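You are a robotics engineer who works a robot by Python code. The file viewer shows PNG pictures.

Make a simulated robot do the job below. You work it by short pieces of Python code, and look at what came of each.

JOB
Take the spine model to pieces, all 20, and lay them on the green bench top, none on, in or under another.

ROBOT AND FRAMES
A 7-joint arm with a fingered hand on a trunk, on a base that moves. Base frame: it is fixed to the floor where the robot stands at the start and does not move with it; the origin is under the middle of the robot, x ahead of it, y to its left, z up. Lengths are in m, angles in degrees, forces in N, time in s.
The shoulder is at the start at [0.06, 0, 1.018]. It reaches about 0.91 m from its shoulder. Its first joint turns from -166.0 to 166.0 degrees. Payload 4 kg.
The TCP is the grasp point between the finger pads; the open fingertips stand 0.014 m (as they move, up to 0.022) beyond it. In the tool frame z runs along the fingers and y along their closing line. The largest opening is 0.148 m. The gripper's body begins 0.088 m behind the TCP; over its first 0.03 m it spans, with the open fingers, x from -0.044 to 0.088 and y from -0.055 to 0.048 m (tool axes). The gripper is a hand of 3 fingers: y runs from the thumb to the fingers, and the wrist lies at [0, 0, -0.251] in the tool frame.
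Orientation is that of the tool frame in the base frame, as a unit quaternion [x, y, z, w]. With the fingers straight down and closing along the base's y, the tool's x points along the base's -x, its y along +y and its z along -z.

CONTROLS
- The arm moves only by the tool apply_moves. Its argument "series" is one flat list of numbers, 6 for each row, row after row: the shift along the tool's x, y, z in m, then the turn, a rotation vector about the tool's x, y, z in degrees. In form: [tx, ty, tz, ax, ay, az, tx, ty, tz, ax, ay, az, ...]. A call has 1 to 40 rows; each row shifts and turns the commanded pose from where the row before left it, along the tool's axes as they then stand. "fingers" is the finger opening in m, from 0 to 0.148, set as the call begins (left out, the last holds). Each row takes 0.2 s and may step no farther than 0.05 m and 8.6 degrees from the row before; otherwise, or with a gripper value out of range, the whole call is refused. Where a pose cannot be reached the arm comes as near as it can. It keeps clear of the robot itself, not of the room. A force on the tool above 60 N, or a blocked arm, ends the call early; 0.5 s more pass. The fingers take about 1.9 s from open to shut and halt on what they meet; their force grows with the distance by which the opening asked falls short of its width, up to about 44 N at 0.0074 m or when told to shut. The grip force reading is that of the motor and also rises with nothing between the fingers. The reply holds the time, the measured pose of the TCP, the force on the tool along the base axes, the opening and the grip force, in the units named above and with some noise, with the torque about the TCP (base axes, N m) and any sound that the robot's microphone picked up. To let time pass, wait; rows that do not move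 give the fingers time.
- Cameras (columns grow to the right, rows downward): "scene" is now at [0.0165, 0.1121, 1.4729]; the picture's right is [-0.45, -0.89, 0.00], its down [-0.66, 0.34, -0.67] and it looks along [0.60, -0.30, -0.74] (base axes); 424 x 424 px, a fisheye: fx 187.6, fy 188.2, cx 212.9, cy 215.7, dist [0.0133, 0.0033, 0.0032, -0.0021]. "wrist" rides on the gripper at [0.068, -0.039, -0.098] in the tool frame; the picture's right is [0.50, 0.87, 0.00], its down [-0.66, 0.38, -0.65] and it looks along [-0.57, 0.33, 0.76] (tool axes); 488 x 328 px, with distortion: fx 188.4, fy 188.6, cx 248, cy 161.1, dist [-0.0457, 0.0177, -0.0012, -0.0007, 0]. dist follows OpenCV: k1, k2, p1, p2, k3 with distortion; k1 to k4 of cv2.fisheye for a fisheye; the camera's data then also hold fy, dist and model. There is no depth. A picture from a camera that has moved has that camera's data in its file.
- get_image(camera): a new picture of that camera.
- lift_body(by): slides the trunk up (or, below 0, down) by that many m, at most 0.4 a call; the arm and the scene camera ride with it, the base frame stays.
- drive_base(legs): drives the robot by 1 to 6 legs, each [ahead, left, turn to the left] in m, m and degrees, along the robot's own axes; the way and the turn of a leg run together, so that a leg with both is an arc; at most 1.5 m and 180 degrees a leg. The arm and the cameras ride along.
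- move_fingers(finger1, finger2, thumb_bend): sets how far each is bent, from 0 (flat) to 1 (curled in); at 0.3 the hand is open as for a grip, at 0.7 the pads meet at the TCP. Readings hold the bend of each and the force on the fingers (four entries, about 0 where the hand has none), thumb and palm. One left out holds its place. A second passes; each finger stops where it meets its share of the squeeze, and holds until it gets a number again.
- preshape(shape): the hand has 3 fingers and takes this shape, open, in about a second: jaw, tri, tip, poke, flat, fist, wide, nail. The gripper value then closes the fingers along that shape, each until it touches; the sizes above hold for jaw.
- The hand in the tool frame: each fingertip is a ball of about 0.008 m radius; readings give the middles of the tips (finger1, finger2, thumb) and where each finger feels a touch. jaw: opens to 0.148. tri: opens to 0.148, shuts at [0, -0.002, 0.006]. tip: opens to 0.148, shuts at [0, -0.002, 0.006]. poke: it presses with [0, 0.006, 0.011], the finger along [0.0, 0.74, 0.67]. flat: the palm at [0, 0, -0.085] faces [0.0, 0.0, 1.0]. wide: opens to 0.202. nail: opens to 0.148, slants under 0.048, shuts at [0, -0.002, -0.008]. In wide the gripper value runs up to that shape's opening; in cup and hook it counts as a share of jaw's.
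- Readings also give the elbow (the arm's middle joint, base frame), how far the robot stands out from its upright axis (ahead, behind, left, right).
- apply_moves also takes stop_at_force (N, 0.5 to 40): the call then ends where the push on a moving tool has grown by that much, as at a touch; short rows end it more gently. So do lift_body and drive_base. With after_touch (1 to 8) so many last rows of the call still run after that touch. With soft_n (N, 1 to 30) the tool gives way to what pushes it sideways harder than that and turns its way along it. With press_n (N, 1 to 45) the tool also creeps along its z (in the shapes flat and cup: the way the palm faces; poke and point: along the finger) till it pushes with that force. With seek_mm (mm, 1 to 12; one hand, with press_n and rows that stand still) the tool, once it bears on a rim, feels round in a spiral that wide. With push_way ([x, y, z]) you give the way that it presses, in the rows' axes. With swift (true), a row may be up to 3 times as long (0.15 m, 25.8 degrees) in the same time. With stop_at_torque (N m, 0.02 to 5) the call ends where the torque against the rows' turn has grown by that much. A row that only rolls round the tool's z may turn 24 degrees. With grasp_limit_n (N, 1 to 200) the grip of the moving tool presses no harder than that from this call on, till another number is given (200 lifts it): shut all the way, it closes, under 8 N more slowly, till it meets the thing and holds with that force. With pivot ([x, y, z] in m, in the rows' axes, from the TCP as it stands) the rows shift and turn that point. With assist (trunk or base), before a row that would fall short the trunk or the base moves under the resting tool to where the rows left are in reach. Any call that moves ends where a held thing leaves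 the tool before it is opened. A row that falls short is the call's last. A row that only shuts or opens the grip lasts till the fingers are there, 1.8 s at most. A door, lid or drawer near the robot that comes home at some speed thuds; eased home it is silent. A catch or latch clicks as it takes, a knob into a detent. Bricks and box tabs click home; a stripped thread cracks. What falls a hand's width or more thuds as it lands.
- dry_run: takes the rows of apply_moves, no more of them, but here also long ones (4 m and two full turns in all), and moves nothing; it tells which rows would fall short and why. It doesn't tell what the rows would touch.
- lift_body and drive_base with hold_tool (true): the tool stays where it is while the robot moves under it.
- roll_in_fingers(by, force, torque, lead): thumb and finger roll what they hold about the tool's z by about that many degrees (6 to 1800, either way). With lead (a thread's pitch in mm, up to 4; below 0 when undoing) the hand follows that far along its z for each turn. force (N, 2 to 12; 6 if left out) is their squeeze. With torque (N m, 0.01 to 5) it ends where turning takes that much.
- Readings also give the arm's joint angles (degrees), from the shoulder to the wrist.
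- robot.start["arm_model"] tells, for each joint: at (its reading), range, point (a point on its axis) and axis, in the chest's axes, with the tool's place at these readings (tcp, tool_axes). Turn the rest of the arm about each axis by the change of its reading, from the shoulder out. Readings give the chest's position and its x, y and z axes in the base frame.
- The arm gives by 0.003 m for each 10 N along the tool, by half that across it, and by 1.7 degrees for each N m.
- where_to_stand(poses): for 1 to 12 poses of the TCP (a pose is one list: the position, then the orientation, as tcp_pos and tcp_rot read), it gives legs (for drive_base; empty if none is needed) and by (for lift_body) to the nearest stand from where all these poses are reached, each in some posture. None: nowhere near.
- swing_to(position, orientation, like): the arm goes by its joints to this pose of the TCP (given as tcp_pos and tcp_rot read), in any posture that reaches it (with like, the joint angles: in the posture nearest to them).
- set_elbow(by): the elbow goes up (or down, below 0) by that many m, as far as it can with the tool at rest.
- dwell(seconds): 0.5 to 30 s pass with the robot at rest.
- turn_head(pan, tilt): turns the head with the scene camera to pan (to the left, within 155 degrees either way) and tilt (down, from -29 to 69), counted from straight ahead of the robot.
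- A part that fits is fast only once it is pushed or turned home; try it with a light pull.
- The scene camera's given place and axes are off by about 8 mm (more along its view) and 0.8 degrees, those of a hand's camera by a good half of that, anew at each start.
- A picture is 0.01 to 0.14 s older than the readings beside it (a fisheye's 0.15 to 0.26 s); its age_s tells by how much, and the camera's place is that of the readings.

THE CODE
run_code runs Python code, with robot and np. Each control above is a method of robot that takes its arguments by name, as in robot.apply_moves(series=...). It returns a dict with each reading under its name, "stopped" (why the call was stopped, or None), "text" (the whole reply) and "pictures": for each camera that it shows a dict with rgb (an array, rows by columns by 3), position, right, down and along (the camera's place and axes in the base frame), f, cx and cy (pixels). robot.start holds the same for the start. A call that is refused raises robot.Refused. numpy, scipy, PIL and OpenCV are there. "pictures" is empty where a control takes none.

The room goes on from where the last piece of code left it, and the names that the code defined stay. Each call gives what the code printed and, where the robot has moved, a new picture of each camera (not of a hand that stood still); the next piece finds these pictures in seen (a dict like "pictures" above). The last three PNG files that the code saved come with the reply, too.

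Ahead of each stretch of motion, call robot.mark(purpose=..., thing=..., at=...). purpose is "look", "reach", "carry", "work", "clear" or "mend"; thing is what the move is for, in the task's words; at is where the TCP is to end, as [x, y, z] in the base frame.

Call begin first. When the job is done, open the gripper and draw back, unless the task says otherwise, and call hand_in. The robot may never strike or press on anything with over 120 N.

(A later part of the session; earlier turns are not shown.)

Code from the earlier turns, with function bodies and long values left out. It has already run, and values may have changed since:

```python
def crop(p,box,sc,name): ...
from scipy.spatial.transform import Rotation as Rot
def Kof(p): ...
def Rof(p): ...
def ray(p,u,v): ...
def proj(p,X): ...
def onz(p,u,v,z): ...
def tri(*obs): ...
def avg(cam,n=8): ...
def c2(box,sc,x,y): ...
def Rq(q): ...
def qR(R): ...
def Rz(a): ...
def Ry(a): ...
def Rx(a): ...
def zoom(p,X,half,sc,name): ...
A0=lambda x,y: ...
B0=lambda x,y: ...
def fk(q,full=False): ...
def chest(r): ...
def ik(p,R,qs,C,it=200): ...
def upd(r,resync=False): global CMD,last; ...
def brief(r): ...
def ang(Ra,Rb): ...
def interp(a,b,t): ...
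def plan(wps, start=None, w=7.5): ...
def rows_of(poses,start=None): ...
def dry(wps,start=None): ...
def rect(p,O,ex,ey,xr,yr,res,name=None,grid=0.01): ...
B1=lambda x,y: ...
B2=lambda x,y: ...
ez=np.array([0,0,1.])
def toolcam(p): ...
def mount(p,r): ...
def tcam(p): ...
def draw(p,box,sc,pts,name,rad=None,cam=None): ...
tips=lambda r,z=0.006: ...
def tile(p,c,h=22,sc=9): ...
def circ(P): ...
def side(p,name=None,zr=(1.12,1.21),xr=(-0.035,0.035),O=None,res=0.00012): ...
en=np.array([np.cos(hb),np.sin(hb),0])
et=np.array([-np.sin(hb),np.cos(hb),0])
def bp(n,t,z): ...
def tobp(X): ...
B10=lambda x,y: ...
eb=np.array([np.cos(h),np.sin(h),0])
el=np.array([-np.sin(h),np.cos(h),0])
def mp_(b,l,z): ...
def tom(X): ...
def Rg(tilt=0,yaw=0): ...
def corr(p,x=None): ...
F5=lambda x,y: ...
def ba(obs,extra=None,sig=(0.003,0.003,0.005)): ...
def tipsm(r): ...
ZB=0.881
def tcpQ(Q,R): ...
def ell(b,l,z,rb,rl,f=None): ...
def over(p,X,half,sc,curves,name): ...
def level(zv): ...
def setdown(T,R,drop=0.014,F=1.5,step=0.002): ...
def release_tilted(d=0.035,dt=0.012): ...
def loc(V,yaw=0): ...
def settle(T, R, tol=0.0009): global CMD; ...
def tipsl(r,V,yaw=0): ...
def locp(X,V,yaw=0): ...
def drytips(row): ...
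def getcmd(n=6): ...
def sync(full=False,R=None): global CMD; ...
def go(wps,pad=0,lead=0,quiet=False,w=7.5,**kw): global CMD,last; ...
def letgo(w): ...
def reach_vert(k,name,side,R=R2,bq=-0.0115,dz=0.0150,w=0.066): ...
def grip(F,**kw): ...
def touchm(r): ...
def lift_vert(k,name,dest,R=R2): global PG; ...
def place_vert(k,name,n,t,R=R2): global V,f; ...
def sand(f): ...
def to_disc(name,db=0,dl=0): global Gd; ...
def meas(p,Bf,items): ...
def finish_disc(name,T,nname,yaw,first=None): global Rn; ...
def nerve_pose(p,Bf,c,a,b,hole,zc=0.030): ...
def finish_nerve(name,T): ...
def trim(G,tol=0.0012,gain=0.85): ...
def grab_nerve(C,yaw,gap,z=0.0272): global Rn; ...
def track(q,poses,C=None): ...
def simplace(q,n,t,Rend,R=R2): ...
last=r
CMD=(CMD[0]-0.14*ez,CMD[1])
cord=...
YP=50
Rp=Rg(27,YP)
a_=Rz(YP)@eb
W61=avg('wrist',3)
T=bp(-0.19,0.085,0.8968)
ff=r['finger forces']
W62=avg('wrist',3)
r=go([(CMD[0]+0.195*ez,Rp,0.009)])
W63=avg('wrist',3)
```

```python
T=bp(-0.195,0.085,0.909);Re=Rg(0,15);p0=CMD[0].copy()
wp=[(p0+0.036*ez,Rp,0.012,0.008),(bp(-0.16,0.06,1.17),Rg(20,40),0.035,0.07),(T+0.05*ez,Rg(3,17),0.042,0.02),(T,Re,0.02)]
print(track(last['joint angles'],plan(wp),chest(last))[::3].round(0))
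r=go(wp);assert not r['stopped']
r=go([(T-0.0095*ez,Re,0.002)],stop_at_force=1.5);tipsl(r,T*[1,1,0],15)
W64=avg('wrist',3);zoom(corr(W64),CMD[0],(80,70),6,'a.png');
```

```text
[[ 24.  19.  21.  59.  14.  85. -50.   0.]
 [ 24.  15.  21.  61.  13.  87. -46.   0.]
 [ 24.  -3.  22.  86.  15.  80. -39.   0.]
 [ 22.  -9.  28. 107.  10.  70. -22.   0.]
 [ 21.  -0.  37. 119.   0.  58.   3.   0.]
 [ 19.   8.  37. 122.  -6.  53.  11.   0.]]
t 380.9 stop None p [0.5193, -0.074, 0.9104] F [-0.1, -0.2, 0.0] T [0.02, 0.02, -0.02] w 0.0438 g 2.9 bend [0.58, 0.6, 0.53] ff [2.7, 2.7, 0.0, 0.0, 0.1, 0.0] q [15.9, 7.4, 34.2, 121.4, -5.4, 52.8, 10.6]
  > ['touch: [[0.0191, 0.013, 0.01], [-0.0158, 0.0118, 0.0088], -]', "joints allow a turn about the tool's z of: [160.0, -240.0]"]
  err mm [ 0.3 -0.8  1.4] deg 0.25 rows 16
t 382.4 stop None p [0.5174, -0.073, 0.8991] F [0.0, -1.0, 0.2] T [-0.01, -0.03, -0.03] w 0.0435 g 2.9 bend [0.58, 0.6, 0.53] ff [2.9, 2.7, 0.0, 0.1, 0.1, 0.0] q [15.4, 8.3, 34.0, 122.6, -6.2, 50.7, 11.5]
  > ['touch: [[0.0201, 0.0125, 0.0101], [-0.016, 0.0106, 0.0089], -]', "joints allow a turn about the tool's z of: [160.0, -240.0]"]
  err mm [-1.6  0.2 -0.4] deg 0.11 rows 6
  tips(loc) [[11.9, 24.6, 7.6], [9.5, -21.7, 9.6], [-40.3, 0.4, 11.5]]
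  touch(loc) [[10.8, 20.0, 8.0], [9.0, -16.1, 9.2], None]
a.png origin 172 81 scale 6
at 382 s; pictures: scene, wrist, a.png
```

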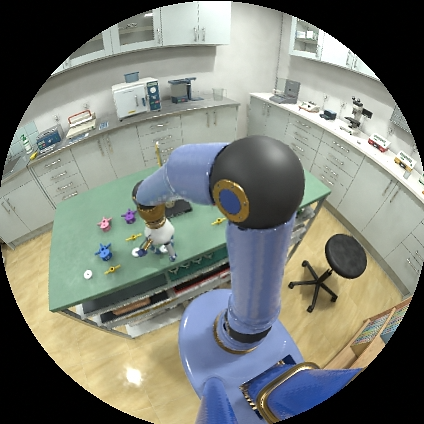

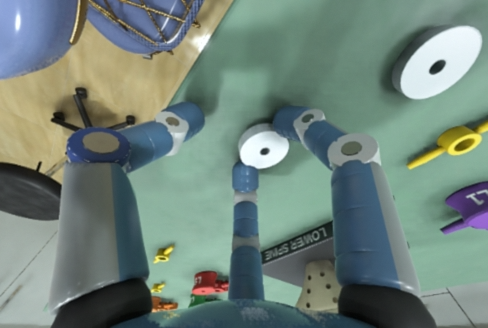

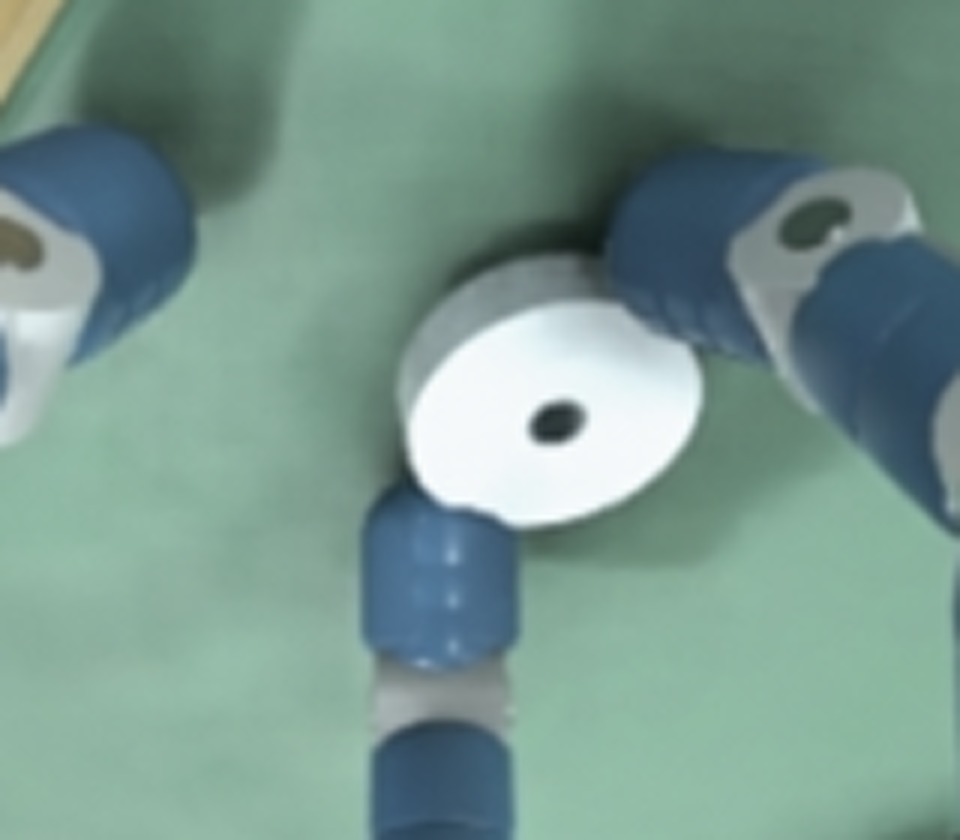

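```python
def Rs(lean,yaw=-60): return Rot.from_rotvec(-eb*np.radians(lean)).as_matrix()@Rg(0,yaw)
RS=Rs(33);print('fingers point (b,l,z)',RS[:,2]@eb,RS[:,2]@el,RS[2,2])
QS=mp_(-0.0145,0,0.9425);GS=tcpQ(QS,RS)
for rr in [0.070,0.017]:
    print(rr,[(tom(GS+RS@np.array(t))*1000).round(1) for t in tips(rr)])
print('camera',(tom(GS+RS@np.array([0.068,-0.039,-0.098]))*1000).round(0))
p0=CMD[0].copy();ax=RS[:,2]
wpS=[(p0+0.05*ez,CMD[1],0.03,0.02),(GS-0.11*ax-0.07*eb+0.02*el,Rs(25,-48),0.045,0.04),(GS-0.085*ax,RS,0.03,0.02),(GS-0.02*ax,RS,0.018)]
Cc=chest(last);ps=plan(wpS,w=8.2);o=track(last['joint angles'],ps,Cc);print(o.round(0))
for p,R in ps[3:]:
    print([(tom(p+R@np.array(t))*1000).round(0) for t in tips(0.07)],(tom(p+R@np.array([0.068,-0.039,-0.098]))*1000).round(0))
o2=track(o[-1,:7],[(GS+z*ez,RS) for z in np.linspace(0,0.165,6)],Cc);print(o2.round(3))
C2=Cc.copy();C2[2,3]+=0.14
o3=track(o2[-1,:7],plan([(bp(-0.165,-0.02,GS[2]+0.3),RS,0.03,0.05),(bp(-0.165,-0.02,GS[2]-0.017),RS,0.05)],start=(GS+0.305*ez,RS)),C2);print(o3.round(0))
```

```text
fingers point (b,l,z) -4.935789805545519e-17 -0.5446390350150271 -0.8386705679454239
0.07 [array([ 55.5,  -0. , 942.5]), array([-49.5, -50.8, 975.5]), array([-49.5,  50.8, 909.5])]
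0.017 [array([  2.5,  -0. , 942.5]), array([-23. , -12.3, 950.5]), array([-23. ,  12.3, 934.5])]
camera [ 25. 113. 993.]
[[ 16.   7.  34. 121.  -5.  54.  10.   0.]
 [ 16.   4.  34. 117.  -4.  59.  11.   0.]
 [ 14.   5.  34. 113.  -8.  62.  22.   0.]
 [ 12.   7.  34. 110. -12.  65.  32.   0.]
 [ 10.  10.  34. 105. -16.  69.  43.   0.]
 [  7.  12.  33. 101. -20.  73.  52.   0.]
 [  4.  15.  32.  96. -23.  78.  61.   0.]
 [  1.  19.  31.  90. -26.  83.  69.   0.]
 [ -2.  22.  29.  84. -29.  88.  76.   0.]
 [ -5.  27.  27.  77. -32.  93.  82.   0.]
 [ -8.  32.  25.  69. -35.  97.  87.   0.]
 [ -9.  36.  22.  64. -39.  99.  90.   0.]
 [-10.  40.  21.  60. -41. 100.  91.   0.]
 [ -9.  40.  20.  63. -41.  97.  92.   0.]
 [ -7.  39.  20.  66. -41.  94.  93.   0.]
 [ -6.  39.  20.  69. -41.  92.  94.   0.]
 [ -6.  39.  20.  70. -41.  90.  94.   0.]]
[array([-135.,  132.,  962.]), array([-137.,   12.,  975.]), array([-241.,   73.,  963.])] [-213.  152. 1061.]
[array([-114.,  128.,  971.]), array([-132.,   10.,  989.]), array([-226.,   83.,  972.])] [-192.  162. 1066.]
[array([-94., 123., 980.]), array([-127.,    9., 1003.]), array([-211.,   92.,  980.])] [-170.  171. 1072.]
[array([-75., 118., 990.]), array([-122.,    9., 1017.]), array([-195.,  101.,  987.])] [-146.  178. 1077.]
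[array([ -57.,  111., 1001.]), array([-118.,   11., 1030.]), array([-178.,  110.,  995.])] [-122.  184. 1083.]
[array([ -38.,  104., 1011.]), array([-112.,   13., 1043.]), array([-159.,  117., 1001.])] [ -96.  188. 1088.]
[array([ -18.,   94., 1019.]), array([-103.,   14., 1052.]), array([-135.,  120., 1004.])] [ -68.  188. 1089.]
[array([   7.,   78., 1022.]), array([ -88.,   11., 1057.]), array([-106.,  117., 1001.])] [ -34.  182. 1085.]
[array([  33.,   61., 1018.]), array([ -68.,    3., 1052.]), array([-76., 107., 991.])] [  -2.  170. 1074.]
[array([  52.,   45., 1009.]), array([ -52.,   -7., 1042.]), array([-54.,  95., 977.])] [  21.  158. 1060.]
[array([ 55.,  34., 995.]), array([ -49.,  -17., 1028.]), array([-50.,  85., 962.])] [  25.  147. 1045.]
[array([ 55.,  25., 981.]), array([ -49.,  -26., 1014.]), array([-50.,  76., 948.])] [  25.  138. 1031.]
[array([ 55.,  16., 966.]), array([-49., -35., 999.]), array([-50.,  66., 933.])] [  25.  129. 1017.]
[array([ 55.,  11., 959.]), array([-49., -40., 992.]), array([-50.,  62., 926.])] [  25.  124. 1010.]
[[ -4.527  39.161  19.46   73.382 -41.527  87.31   94.656   0.   ]
 [ -4.662  37.726  19.744  69.857 -41.084  91.314  91.867   0.   ]
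 [ -5.007  36.807  19.898  65.477 -40.955  95.606  88.912   0.   ]
 [ -5.617  36.5    19.907  60.063 -41.228 100.237  85.705   0.   ]
 [ -6.591  36.969  19.729  53.276 -42.04  105.31   82.067   0.   ]
 [ -8.134  38.606  19.241  44.278 -43.672 111.078  77.557   0.   ]]
[[ -6.  34.  20.  53. -42. 108.  80.   0.]
 [ -4.  27.  21.  64. -39. 105.  83.   0.]
 [ -2.  21.  21.  73. -37. 102.  85.   0.]
 [ -1.  15.  22.  81. -35. 100.  86.   0.]
 [  0.  10.  22.  90. -33.  96.  87.   0.]
 [  1.   8.  22.  99. -32.  89.  91.   0.]
 [  1.  10.  22. 106. -33.  83.  95.   0.]
 [ -0.  13.  22. 111. -35.  76. 101.   0.]
 [ -1.  18.  21. 115. -38.  70. 106.   0.]
 [ -2.  23.  20. 117. -42.  64. 112.   0.]
 [ -4.  30.  18. 119. -46.  59. 119.   0.]
 [ -4.  33.  17. 119. -49.  57. 122.   0.]]
at 382 s; pictures: none, as the robot has not moved
```

```python
robot.mark(purpose="clear",thing="white disc from the sacrum",at=list(CMD[0]+0.04*ez))
r=upd(robot.move_fingers(finger1=0.53,finger2=0.54));brief(r)
robot.mark(purpose="reach",thing="sacrum",at=list(GS))
p0=CMD[0].copy()
wpS=[(p0+0.05*ez,CMD[1],0.03,0.02),(GS-0.11*ax-0.07*eb+0.02*el,Rs(25,-48),0.045,0.04),(GS-0.085*ax,RS,0.03,0.02),(GS,RS,0.016)]
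r0=go([(p0+0.018*ez,CMD[1],0.012)],quiet=True)
r=go(wpS,fingers=0.124,pad=1,w=8.2,grasp_limit_n=8);tipsm(r)
W65=avg('wrist',4)
sac=[ell(0,0,0.959,.0165,.025),ell(0,0,0.952,.0165,.048),ell(0.0265,0,0.954,.0135,.0135),ell(0.0265,0,0.933,.0135,.0135),ell(0,0,0.898,.013,.016)]
B65=over(corr(W65),mp_(0.005,0,0.935),(110,95),5,sac+cord,'a.png')
S65=avg('scene',2);zoom(S65,mp_(-0.05,0.03,0.97),(65,65),7,'b.png');
```

```text
t 383.7 stop None p [0.5174, -0.0731, 0.899] F [0.1, 0.4, 0.7] T [0.0, -0.02, 0.03] w 0.0535 g 0.1 bend [0.52, 0.56, 0.53] ff [0.1, 0.1, 0.0, 0.0, 0.1, 0.1] q [15.4, 8.4, 34.0, 122.6, -6.2, 50.7, 11.5]
  > ['mean force: [0.07, -0.05, -0.04]']
t 388.6 stop None p [0.6588, -0.2141, 0.9497] F [-0.2, -1.0, 0.2] T [-0.01, -0.03, 0.01] w 0.122 g 0.1 bend [0.37, 0.37, 0.38] ff [0.1, 0.0, 0.0, 0.0, 0.1, 0.0] q [-3.1, 39.3, 21.9, 73.7, -42.9, 87.8, 95.4]
  > ["joints allow a turn about the tool's z of: [80.0, -280.0]"]
  err mm [-0.1 -0.9  2.2] deg 0.15 rows 19
  tips(m) [[54.6, -1.0, 944.3], [-48.8, -52.1, 977.9], [-49.4, 50.1, 911.4]]
a.png origin 159 25 scale 5
b.png origin 99 138 scale 7
at 389 s; pictures: scene, wrist, a.png, b.png
```

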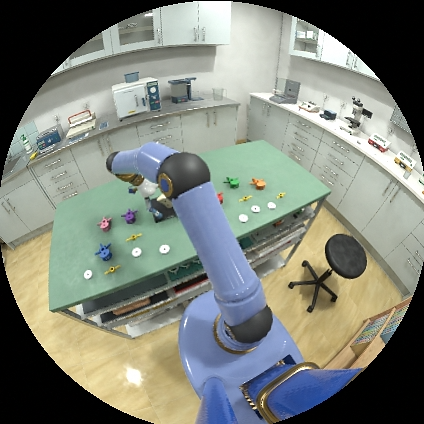

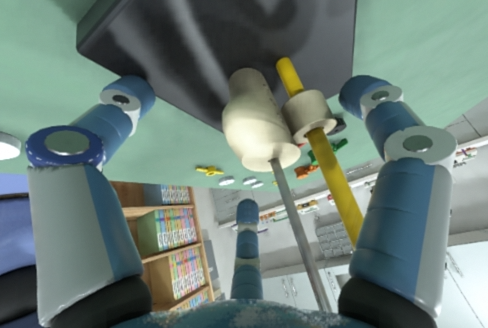

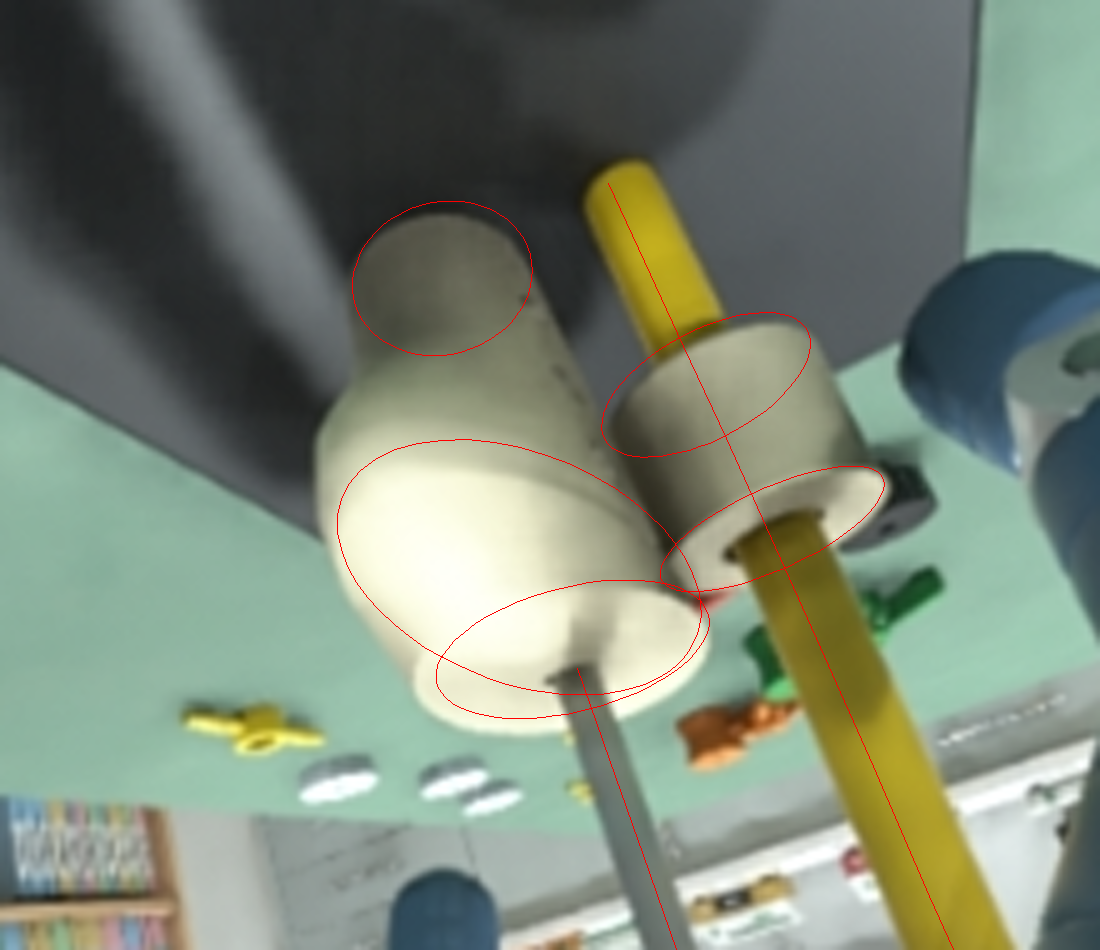

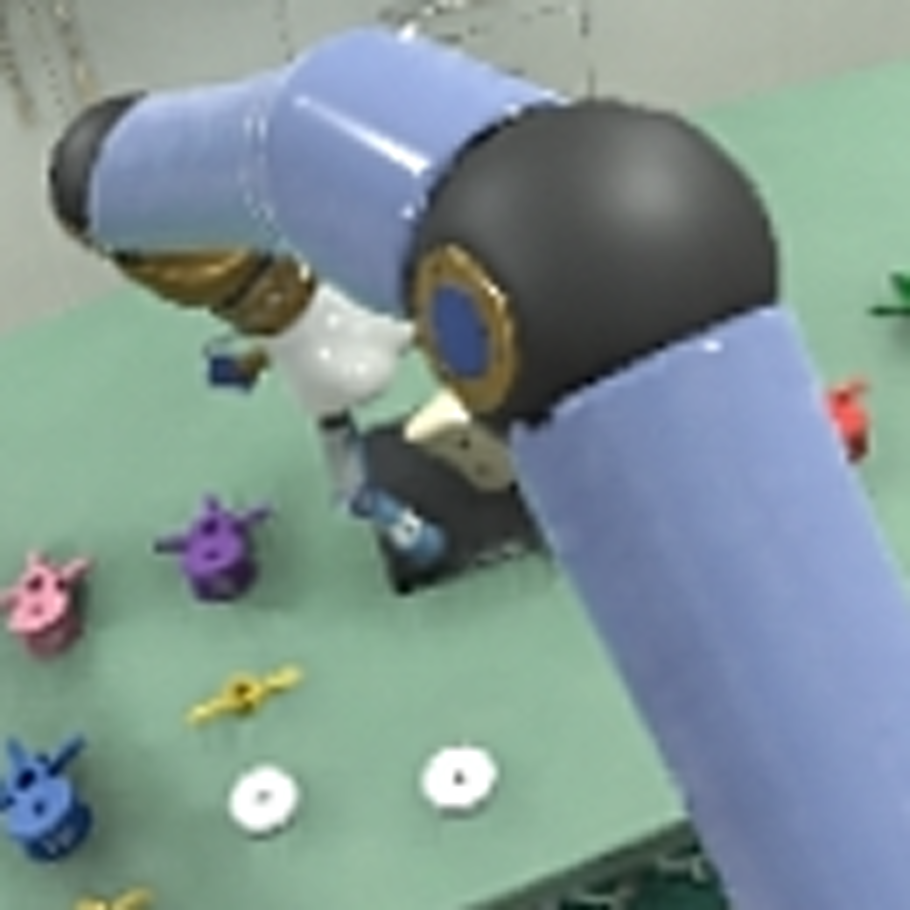

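```python
r=go([(CMD[0]-0.0032*ez,RS,0.002)],fingers=0.0,grasp_limit_n=8,pad=8);tipsm(r)
for k in range(4):
    ff=r['finger forces']
    if min(ff[0],ff[1],ff[4])>2.0 or r['stopped']: break
    r=upd(robot.apply_moves(series=[0]*18));brief(r);tipsm(r)
W66=avg('wrist',4)
B66=over(corr(W66),mp_(0.005,0,0.935),(110,95),5,sac+cord,'a.png')
```

```text
t 395.7 stop None p [0.6586, -0.2132, 0.9461] F [-3.6, 0.7, 0.8] T [-0.05, -0.15, -0.04] w 0.0347 g 7.8 bend [0.4, 0.7, 0.67] ff [7.5, 5.3, 0.1, 0.0, 5.4, 0.0] q [-3.1, 39.2, 21.8, 74.4, -42.9, 87.2, 95.9]
  > ['mean force: [-1.75, 0.85, 0.15]', 'touch: [[0.05, 0.0285, 0.005], [-0.0047, 0.0072, 0.0043], [0.0048, -0.0063, 0.0053]]', "joints allow a turn about the tool's z of: [80.0, -280.0]"]
  err mm [-0.3  0.   1.8] deg 0.33 rows 11
  tips(m) [[48.4, 0.7, 940.8], [-20.2, -6.1, 946.7], [-19.6, 7.6, 936.9]]
  touch(m) [[42.8, 0.7, 942.1], [-15.3, -6.4, 947.2], [-13.7, 6.8, 937.4]]
a.png origin 163 27 scale 5
at 396 s; pictures: scene, wrist, a.png
```

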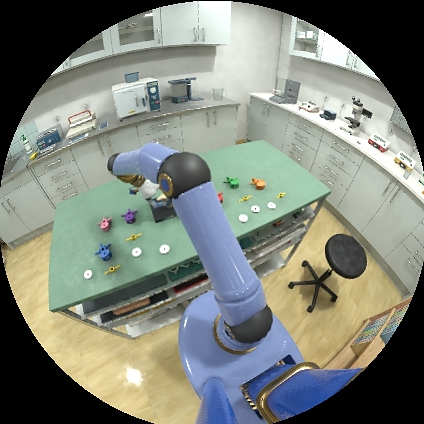

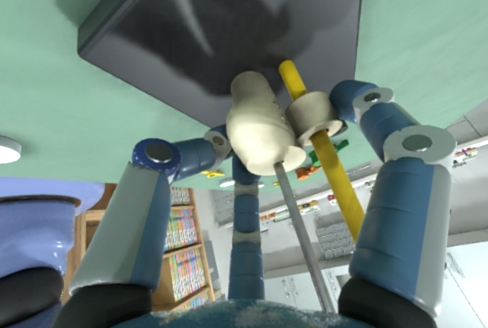

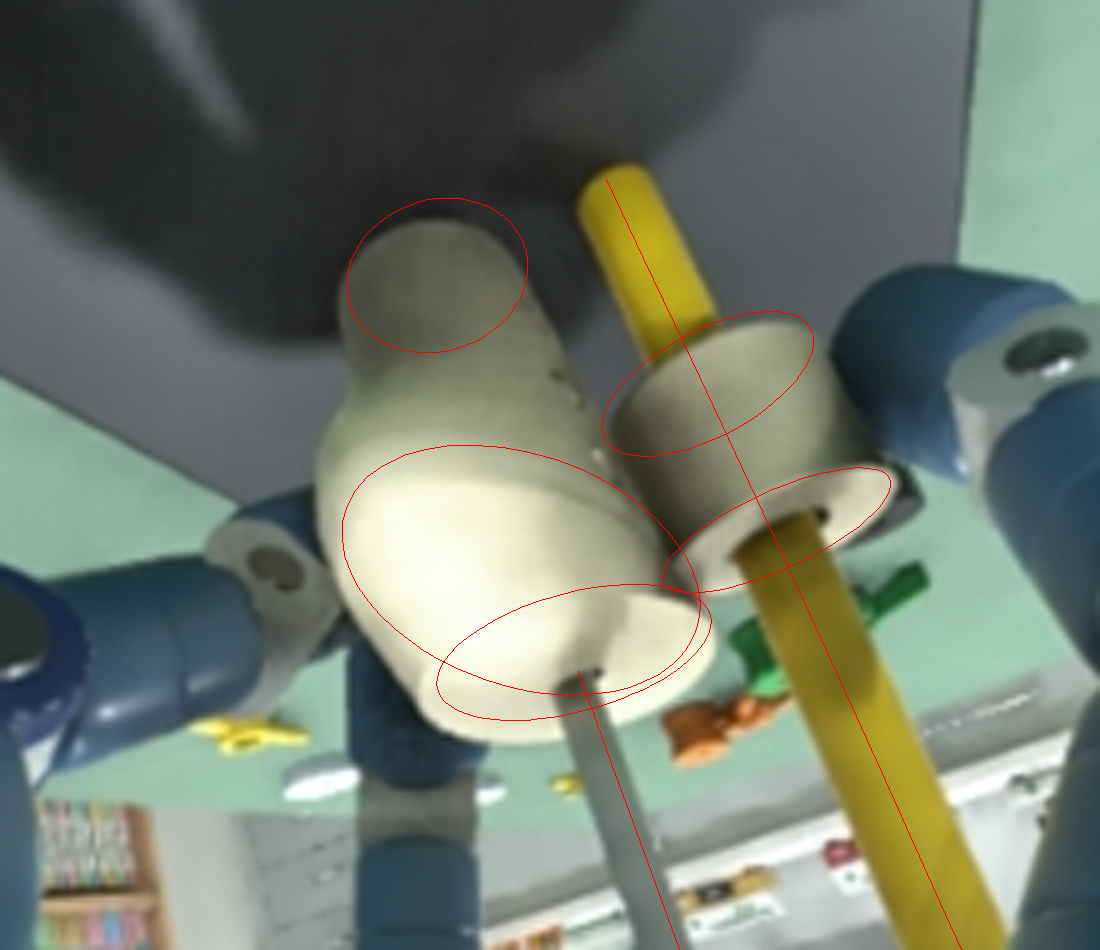

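```python
PG=np.array(last['tcp_pos'])
robot.mark(purpose="carry",thing="sacrum",at=list(bp(-0.165,-0.02,PG[2]-0.017)))
r=go([(CMD[0]+0.003*ez-0.0005*eb,RS,0.003),(CMD[0]+0.022*ez-0.0005*eb,RS,0.005)],stop_at_force=6,pad=2);tipsm(r)
def sacat(d): return [c+d for c in sac]
W67=avg('wrist',4)
B67=over(corr(W67),mp_(0.005,0,0.95),(110,95),5,sacat(np.array(r['tcp_pos'])-PG)+cord,'a.png')
```

```text
t 397.5 stop None p [0.6581, -0.2136, 0.9669] F [-1.9, 0.5, -1.6] T [-0.01, -0.04, -0.02] w 0.0339 g 7.7 bend [0.4, 0.7, 0.68] ff [7.4, 4.7, 0.0, 0.0, 4.1, 0.0] q [-3.3, 38.0, 21.7, 72.4, -42.3, 89.6, 94.0]
  > ['mean force: [-1.12, 0.58, -1.91]', 'touch: [[0.0509, 0.0276, 0.0051], [-0.0031, 0.0067, 0.0034], [0.0056, -0.0069, 0.0043]]', "joints allow a turn about the tool's z of: [80.0, -280.0]"]
  err mm [-0.4 -0.6  0.6] deg 0.28 rows 8
  tips(m) [[48.1, 0.3, 961.4], [-21.0, -7.8, 966.8], [-19.9, 7.0, 957.7]]
  touch(m) [[42.8, 1.3, 961.9], [-14.4, -5.5, 968.1], [-13.7, 7.6, 958.5]]
a.png origin 162 19 scale 5
at 398 s; pictures: scene, wrist, a.png
```

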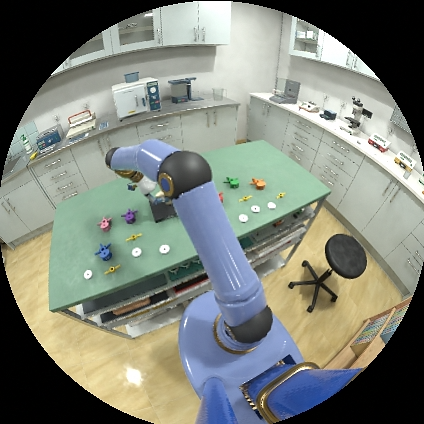

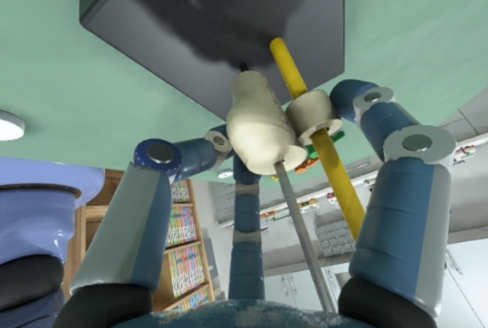

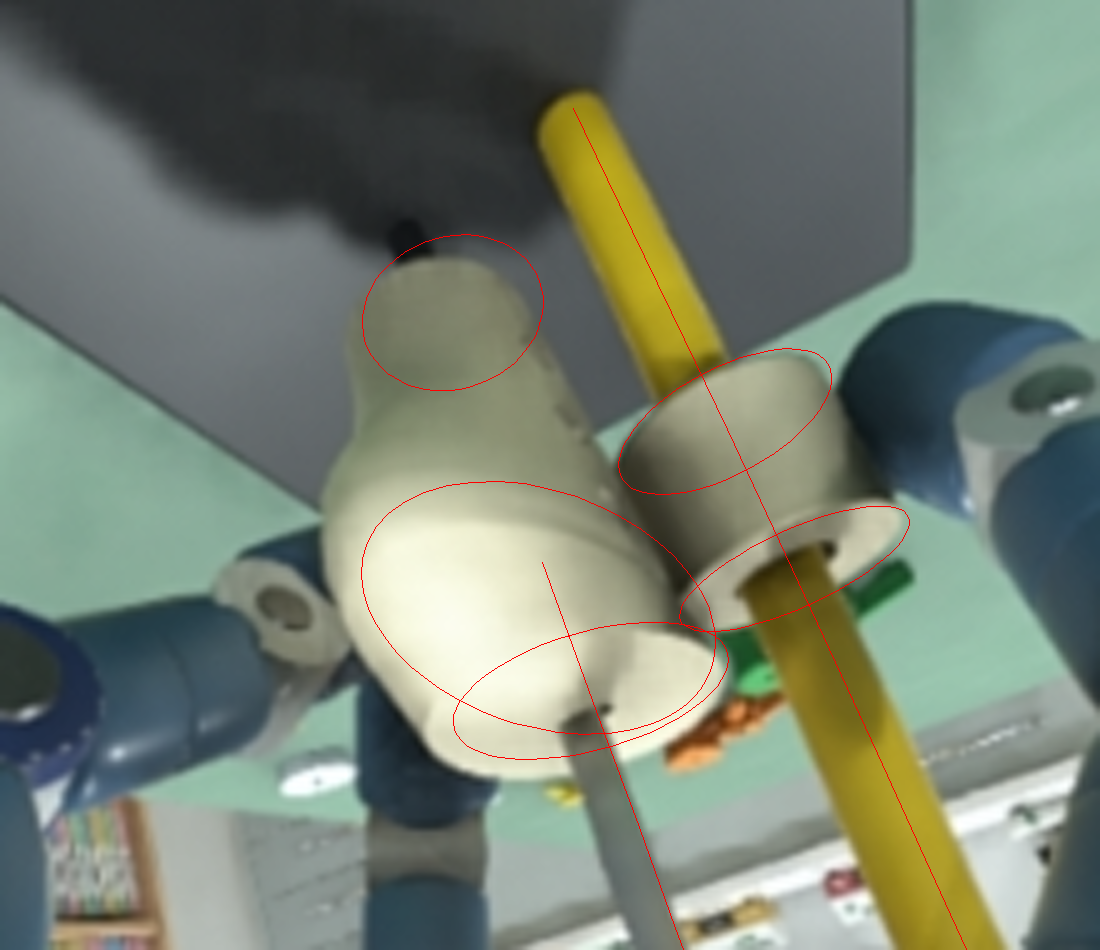

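```python
z0=last['tcp_pos'][2]
r=robot.lift_body(by=0.15,stop_at_force=6);last=r;brief(r);tipsm(r);CMD=(CMD[0]+(r['tcp_pos'][2]-z0)*ez,CMD[1]);sync();print(CMD[0],r['trunk travel left (down, up)'])
W68=avg('wrist',4)
B68=over(corr(W68),CMD[0]+0.02*eb,(110,110),4,sacat(np.array(r['tcp_pos'])-PG)+cord,'a.png')
S68=avg('scene',4);zoom(S68,mp_(0,0,1.0),(45,60),8,'b.png');
```

```text
t 407.4 stop None p [0.6572, -0.2127, 1.1171] F [-1.2, 0.3, -1.8] T [0.04, 0.03, 0.0] w 0.0346 g 8.0 bend [0.4, 0.7, 0.68] ff [7.3, 4.7, 0.1, 0.0, 3.9, 0.0] q [-3.1, 38.1, 22.1, 72.4, -42.5, 89.8, 94.1]
  > ['touch: [[0.0517, 0.0284, 0.0056], [-0.0035, 0.0076, 0.0052], [0.0042, -0.0061, 0.0056]]']
  tips(m) [[47.3, -0.9, 1111.6], [-20.1, -7.0, 1118.4], [-20.8, 6.9, 1108.4]]
  touch(m) [[42.7, 1.2, 1111.7], [-15.5, -6.8, 1117.3], [-15.7, 6.1, 1108.4]]
[ 0.6573 -0.2129  1.1171] [-0.584, 0.006]
a.png origin 165 26 scale 4
b.png origin 128 153 scale 8
at 407 s; pictures: scene, wrist, a.png, b.png
```

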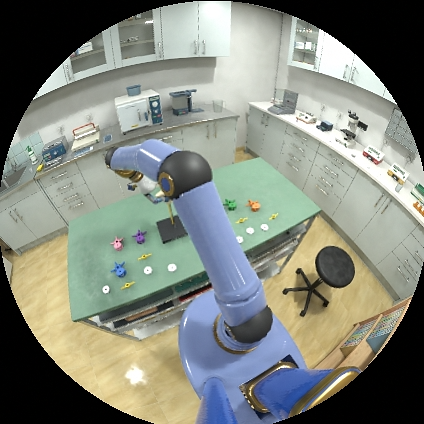

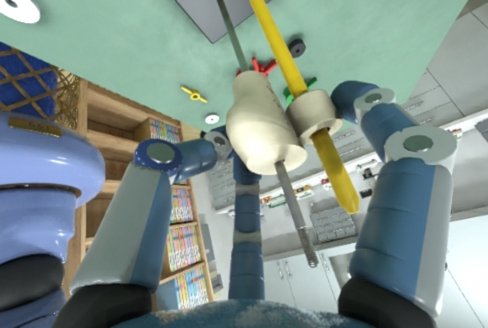

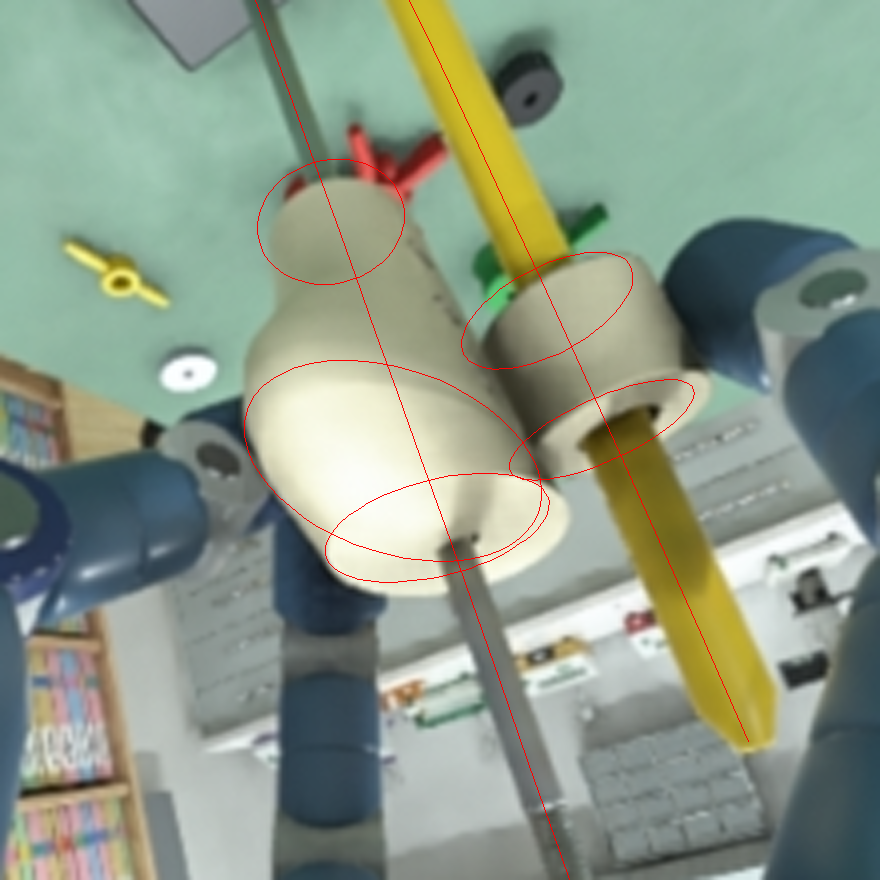

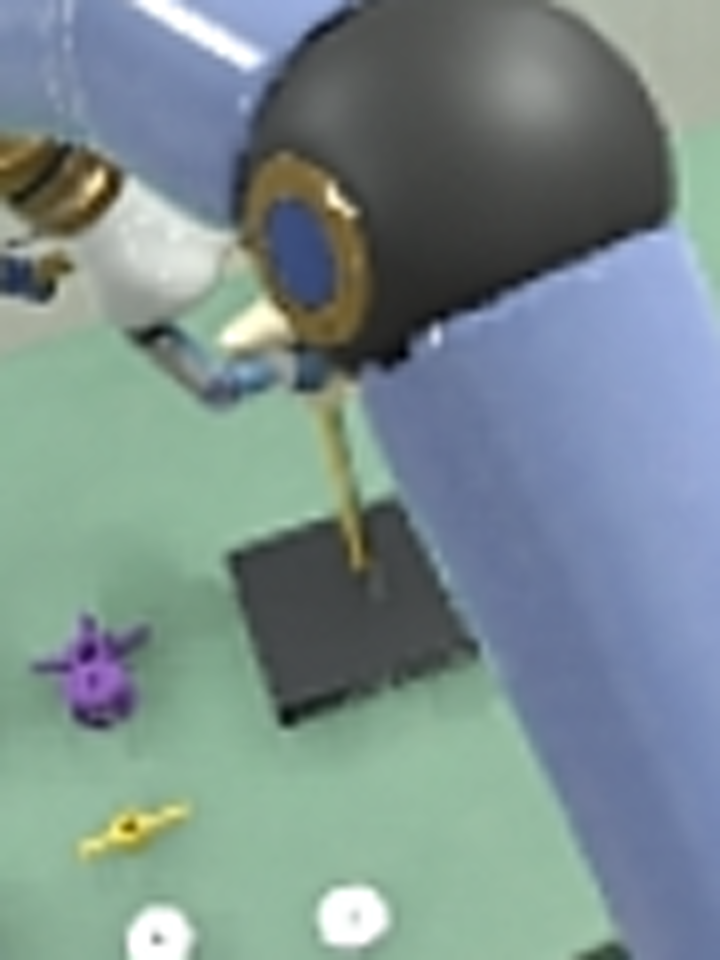

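```python
wp=[(CMD[0]+0.131*ez,RS,0.005)];dry(wp)
r=go(wp,stop_at_force=6);tipsm(r)
W69=avg('wrist',4)
B69=over(corr(W69),CMD[0]+0.02*eb,(110,120),4,sacat(np.array(r['tcp_pos'])-PG)+cord,'a.png')
```

```text
28 every row is in reach
fingertips at the last pose, as now bent (base frame): [[0.714, -0.244, 1.244], [0.65, -0.219, 1.25], [0.655, -0.208, 1.241]]
t 413.5 stop None p [0.6585, -0.2138, 1.2503] F [0.4, -0.3, -1.2] T [0.02, 0.01, -0.03] w 0.0333 g 7.8 bend [0.4, 0.7, 0.68] ff [7.5, 4.1, 0.0, 0.0, 3.7, 0.0] q [-7.0, 37.5, 20.1, 48.9, -43.1, 108.4, 79.8]
  > ['touch: [[0.0507, 0.028, 0.0047], [-0.0022, 0.0078, 0.0043], [0.0046, -0.0058, 0.005]]', "joints allow a turn about the tool's z of: [100.0, -250.0]"]
  err mm [ 1.2 -0.9  2.2] deg 0.16 rows 28
  tips(m) [[48.1, 0.6, 1244.4], [-18.5, -7.5, 1251.5], [-19.2, 6.4, 1241.6]]
  touch(m) [[43.3, 1.1, 1245.7], [-12.6, -6.4, 1251.0], [-13.6, 6.0, 1242.1]]
a.png origin 162 16 scale 4
at 414 s; pictures: scene, wrist, a.png
```

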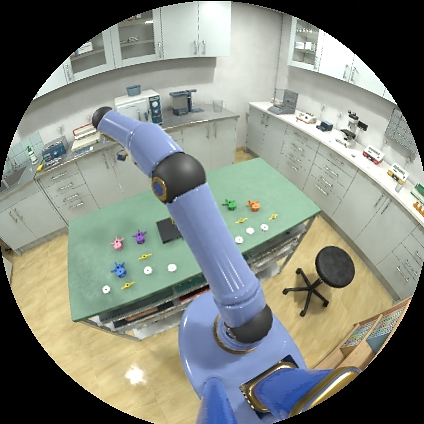

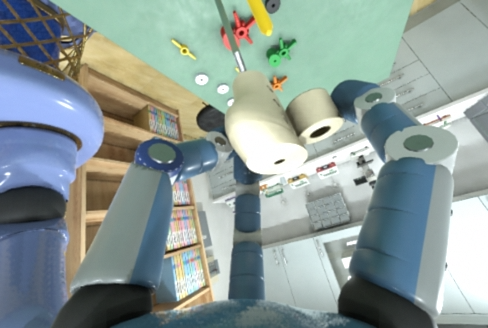

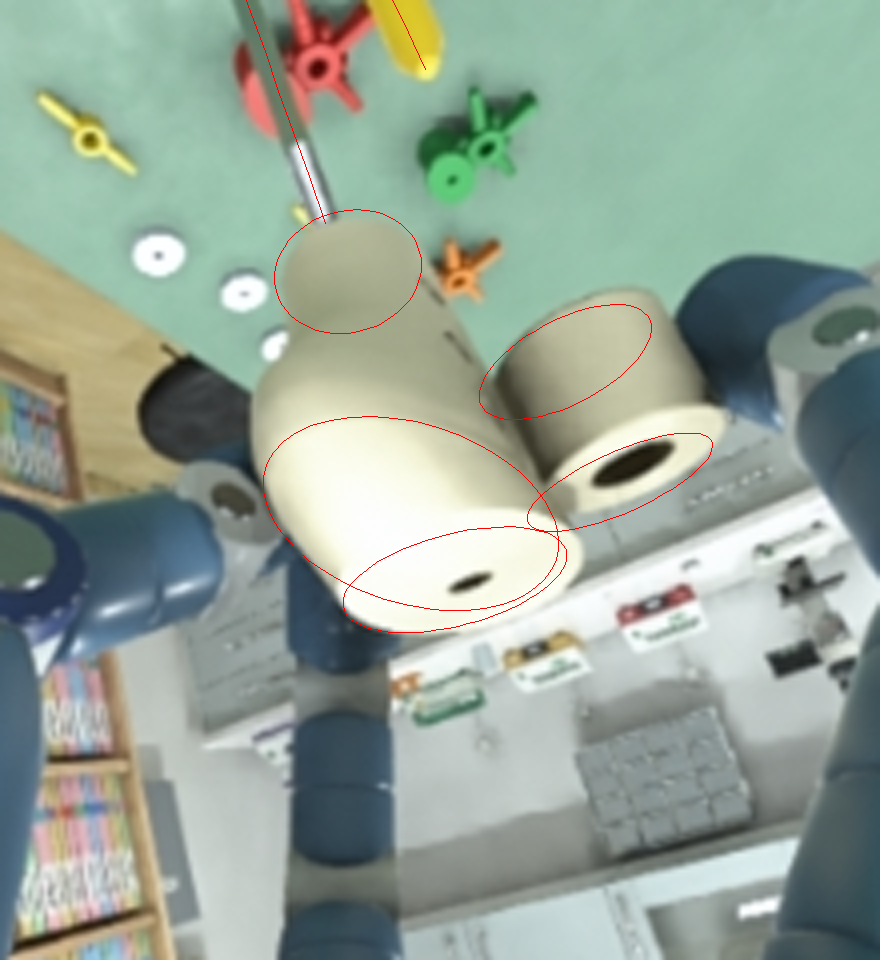

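```python
T=PG-0.15*en-0.02*et+(ZB-0.898+0.009)*ez
wp=[(np.r_[T[:2],CMD[0][2]+0.003],RS,0.03,0.055),(T+0.05*ez,RS,0.042,0.02),(T,RS,0.02)]
dry(wp);r=go(wp,pad=1);tipsm(r)
W70=avg('wrist',4)
B70=over(corr(W70),CMD[0]+0.02*eb,(110,100),5,sacat(np.array(r['tcp_pos'])-PG),'a.png')
S70=avg('scene',4);zoom(S70,CMD[0],(50,50),9,'b.png');
```

```text
14 every row is in reach
fingertips at the last pose, as now bent (base frame): [[0.569, -0.208, 0.934], [0.504, -0.185, 0.94], [0.51, -0.174, 0.931]]
t 417.0 stop None p [0.511, -0.1787, 0.9379] F [-0.1, -0.2, -1.4] T [0.04, 0.02, -0.02] w 0.0323 g 8.3 bend [0.4, 0.7, 0.68] ff [7.7, 4.0, 0.0, 0.1, 3.8, 0.0] q [-3.9, 33.6, 18.5, 118.4, -49.1, 57.6, 122.7]
  > ['touch: [[0.0523, 0.0283, 0.0053], [-0.0021, 0.0077, 0.0042], [0.005, -0.0062, 0.0049]]', "joints allow a turn about the tool's z of: [150.0, -310.0]"]
  err mm [-0.4 -0.6 -0.2] deg 0.16 rows 15
  tips(m) [[-99.6, -31.3, 933.7], [-166.7, -39.3, 939.1], [-167.4, -25.4, 929.2]]
  touch(m) [[-103.4, -30.6, 932.5], [-160.8, -38.0, 938.6], [-161.7, -25.3, 929.5]]
a.png origin 165 36 scale 5
b.png origin 142 197 scale 9
at 417 s; pictures: scene, wrist, a.png, b.png
```

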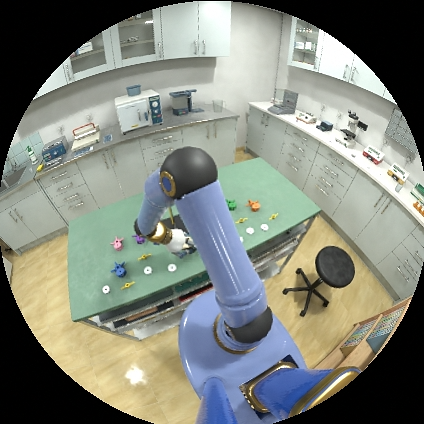

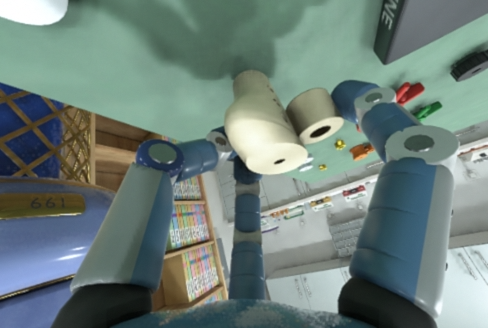

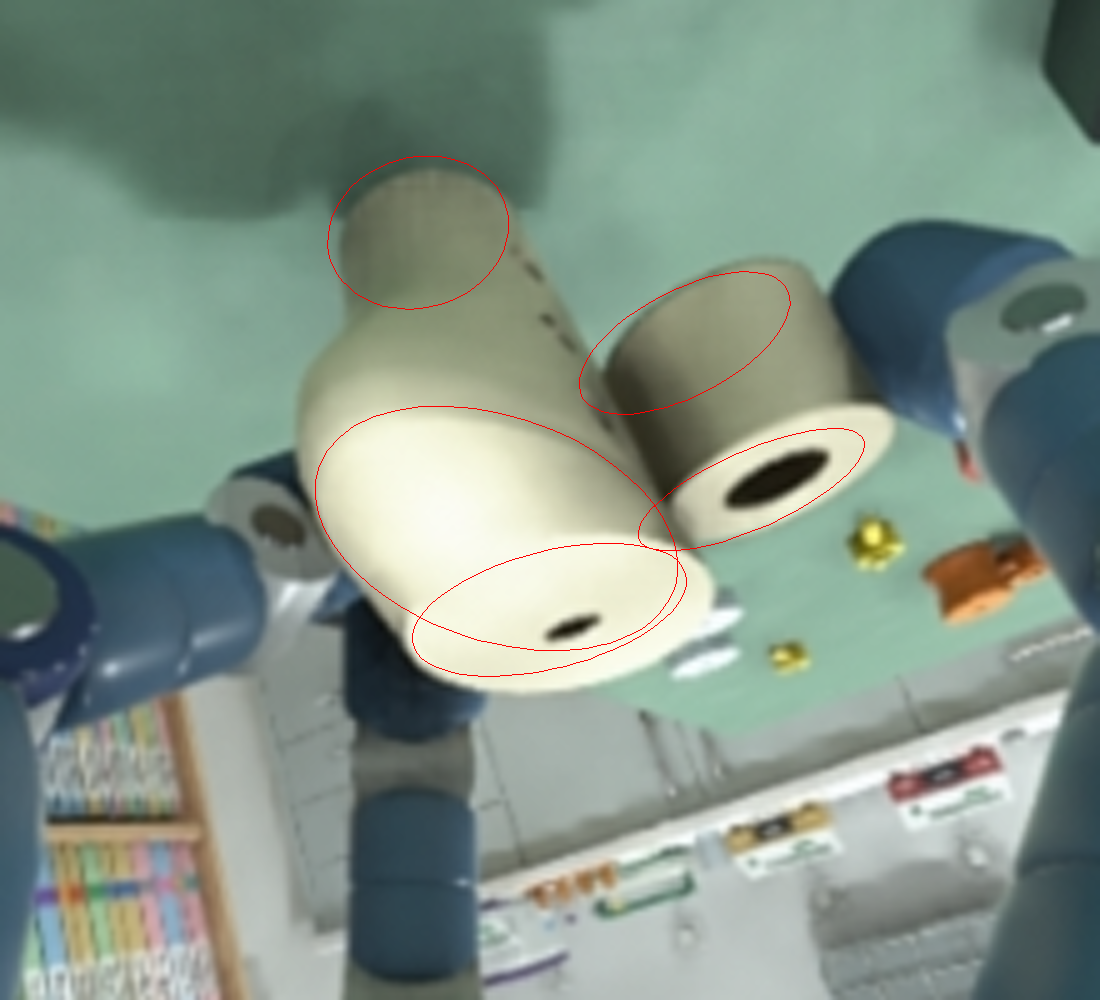

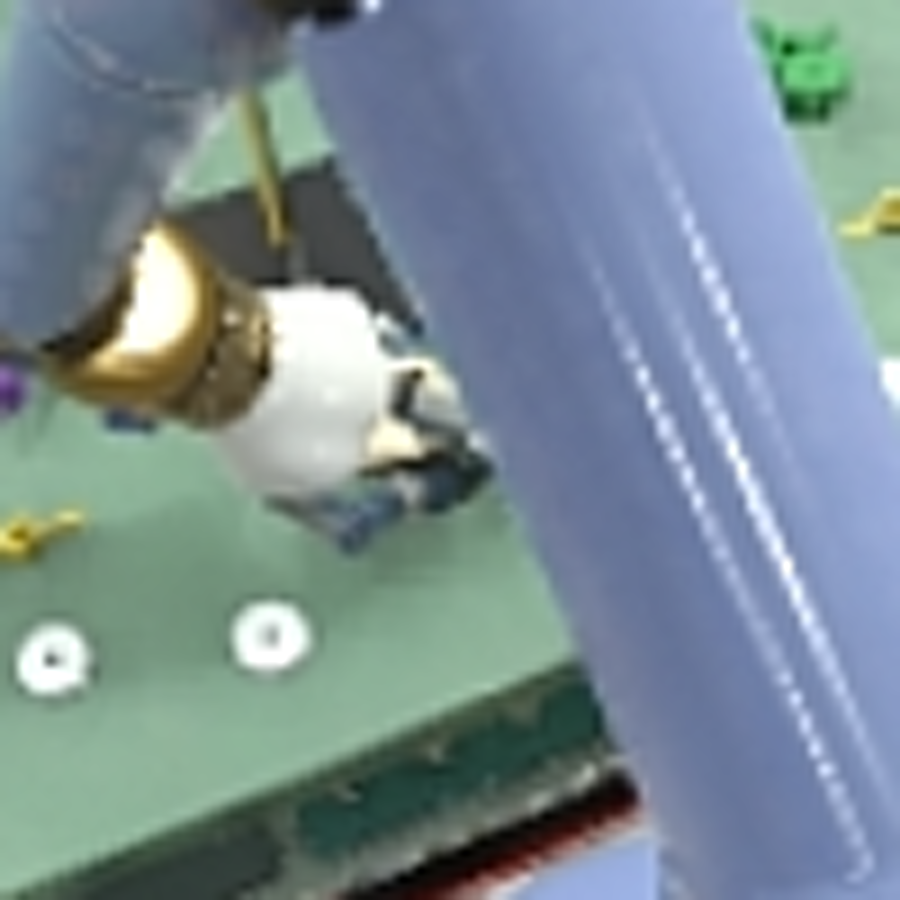

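```python
r=go([(CMD[0]-0.015*ez,RS,0.0016)],stop_at_force=2.0);tipsm(r)
robot.mark(purpose="clear",thing="sacrum",at=list(CMD[0]-0.09*ax))
b=r['bend']
r=upd(robot.move_fingers(finger1=b[0]-0.03,finger2=b[1]-0.075,thumb_bend=b[2]-0.055));brief(r);tipsm(r)
W71=avg('wrist',4)
B71=over(corr(W71),CMD[0]+0.02*eb,(110,100),5,sacat(np.r_[(np.array(r['tcp_pos'])-PG)[:2],ZB-0.898]),'a.png')
```

```text
t 419.9 stop stopped in row 11: the force on the tool changed by as much as was asked; the commanded pose now lies on the row's line, as far along as the tool got p [0.5132, -0.1783, 0.9252] F [-1.0, 0.1, 0.5] T [-0.03, -0.02, -0.04] w 0.0338 g 7.6 bend [0.4, 0.7, 0.68] ff [7.7, 4.4, 0.1, 0.1, 3.8, 0.1] q [-4.7, 35.5, 17.6, 118.3, -50.3, 56.3, 124.4]
  > ['touch: [[0.051, 0.0286, 0.0044], [-0.0023, 0.0071, 0.0043], [0.0052, -0.0064, 0.0035]]', "joints allow a turn about the tool's z of: [150.0, -310.0]", "stopped in row 11: the force on the tool changed by as much as was asked; the commanded pose now lies on the row's line, as far along as the tool got"]
  err mm [ 1.2  0.1 -0.5] deg 0.22 rows 11
  tips(m) [[-97.5, -31.0, 921.4], [-164.9, -38.0, 926.4], [-165.4, -23.0, 917.2]]
  touch(m) [[-102.6, -29.5, 921.2], [-159.5, -36.4, 925.6], [-159.8, -23.0, 917.8]]
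t 421.2 stop None p [0.5133, -0.1783, 0.9249] F [0.1, 0.9, -0.3] T [-0.01, 0.01, -0.02] w 0.0673 g 0.0 bend [0.37, 0.65, 0.62] ff [0.1, 0.1, 0.0, 0.0, 0.0, 0.1] q [-4.7, 35.6, 17.7, 118.2, -50.3, 56.3, 124.3]
  > ['mean force: [-0.14, -0.01, 0.14]']
  tips(m) [[-91.7, -31.3, 919.7], [-170.4, -44.4, 931.2], [-171.6, -15.4, 911.6]]
a.png origin 167 38 scale 5
at 421 s; pictures: scene, wrist, a.png
```

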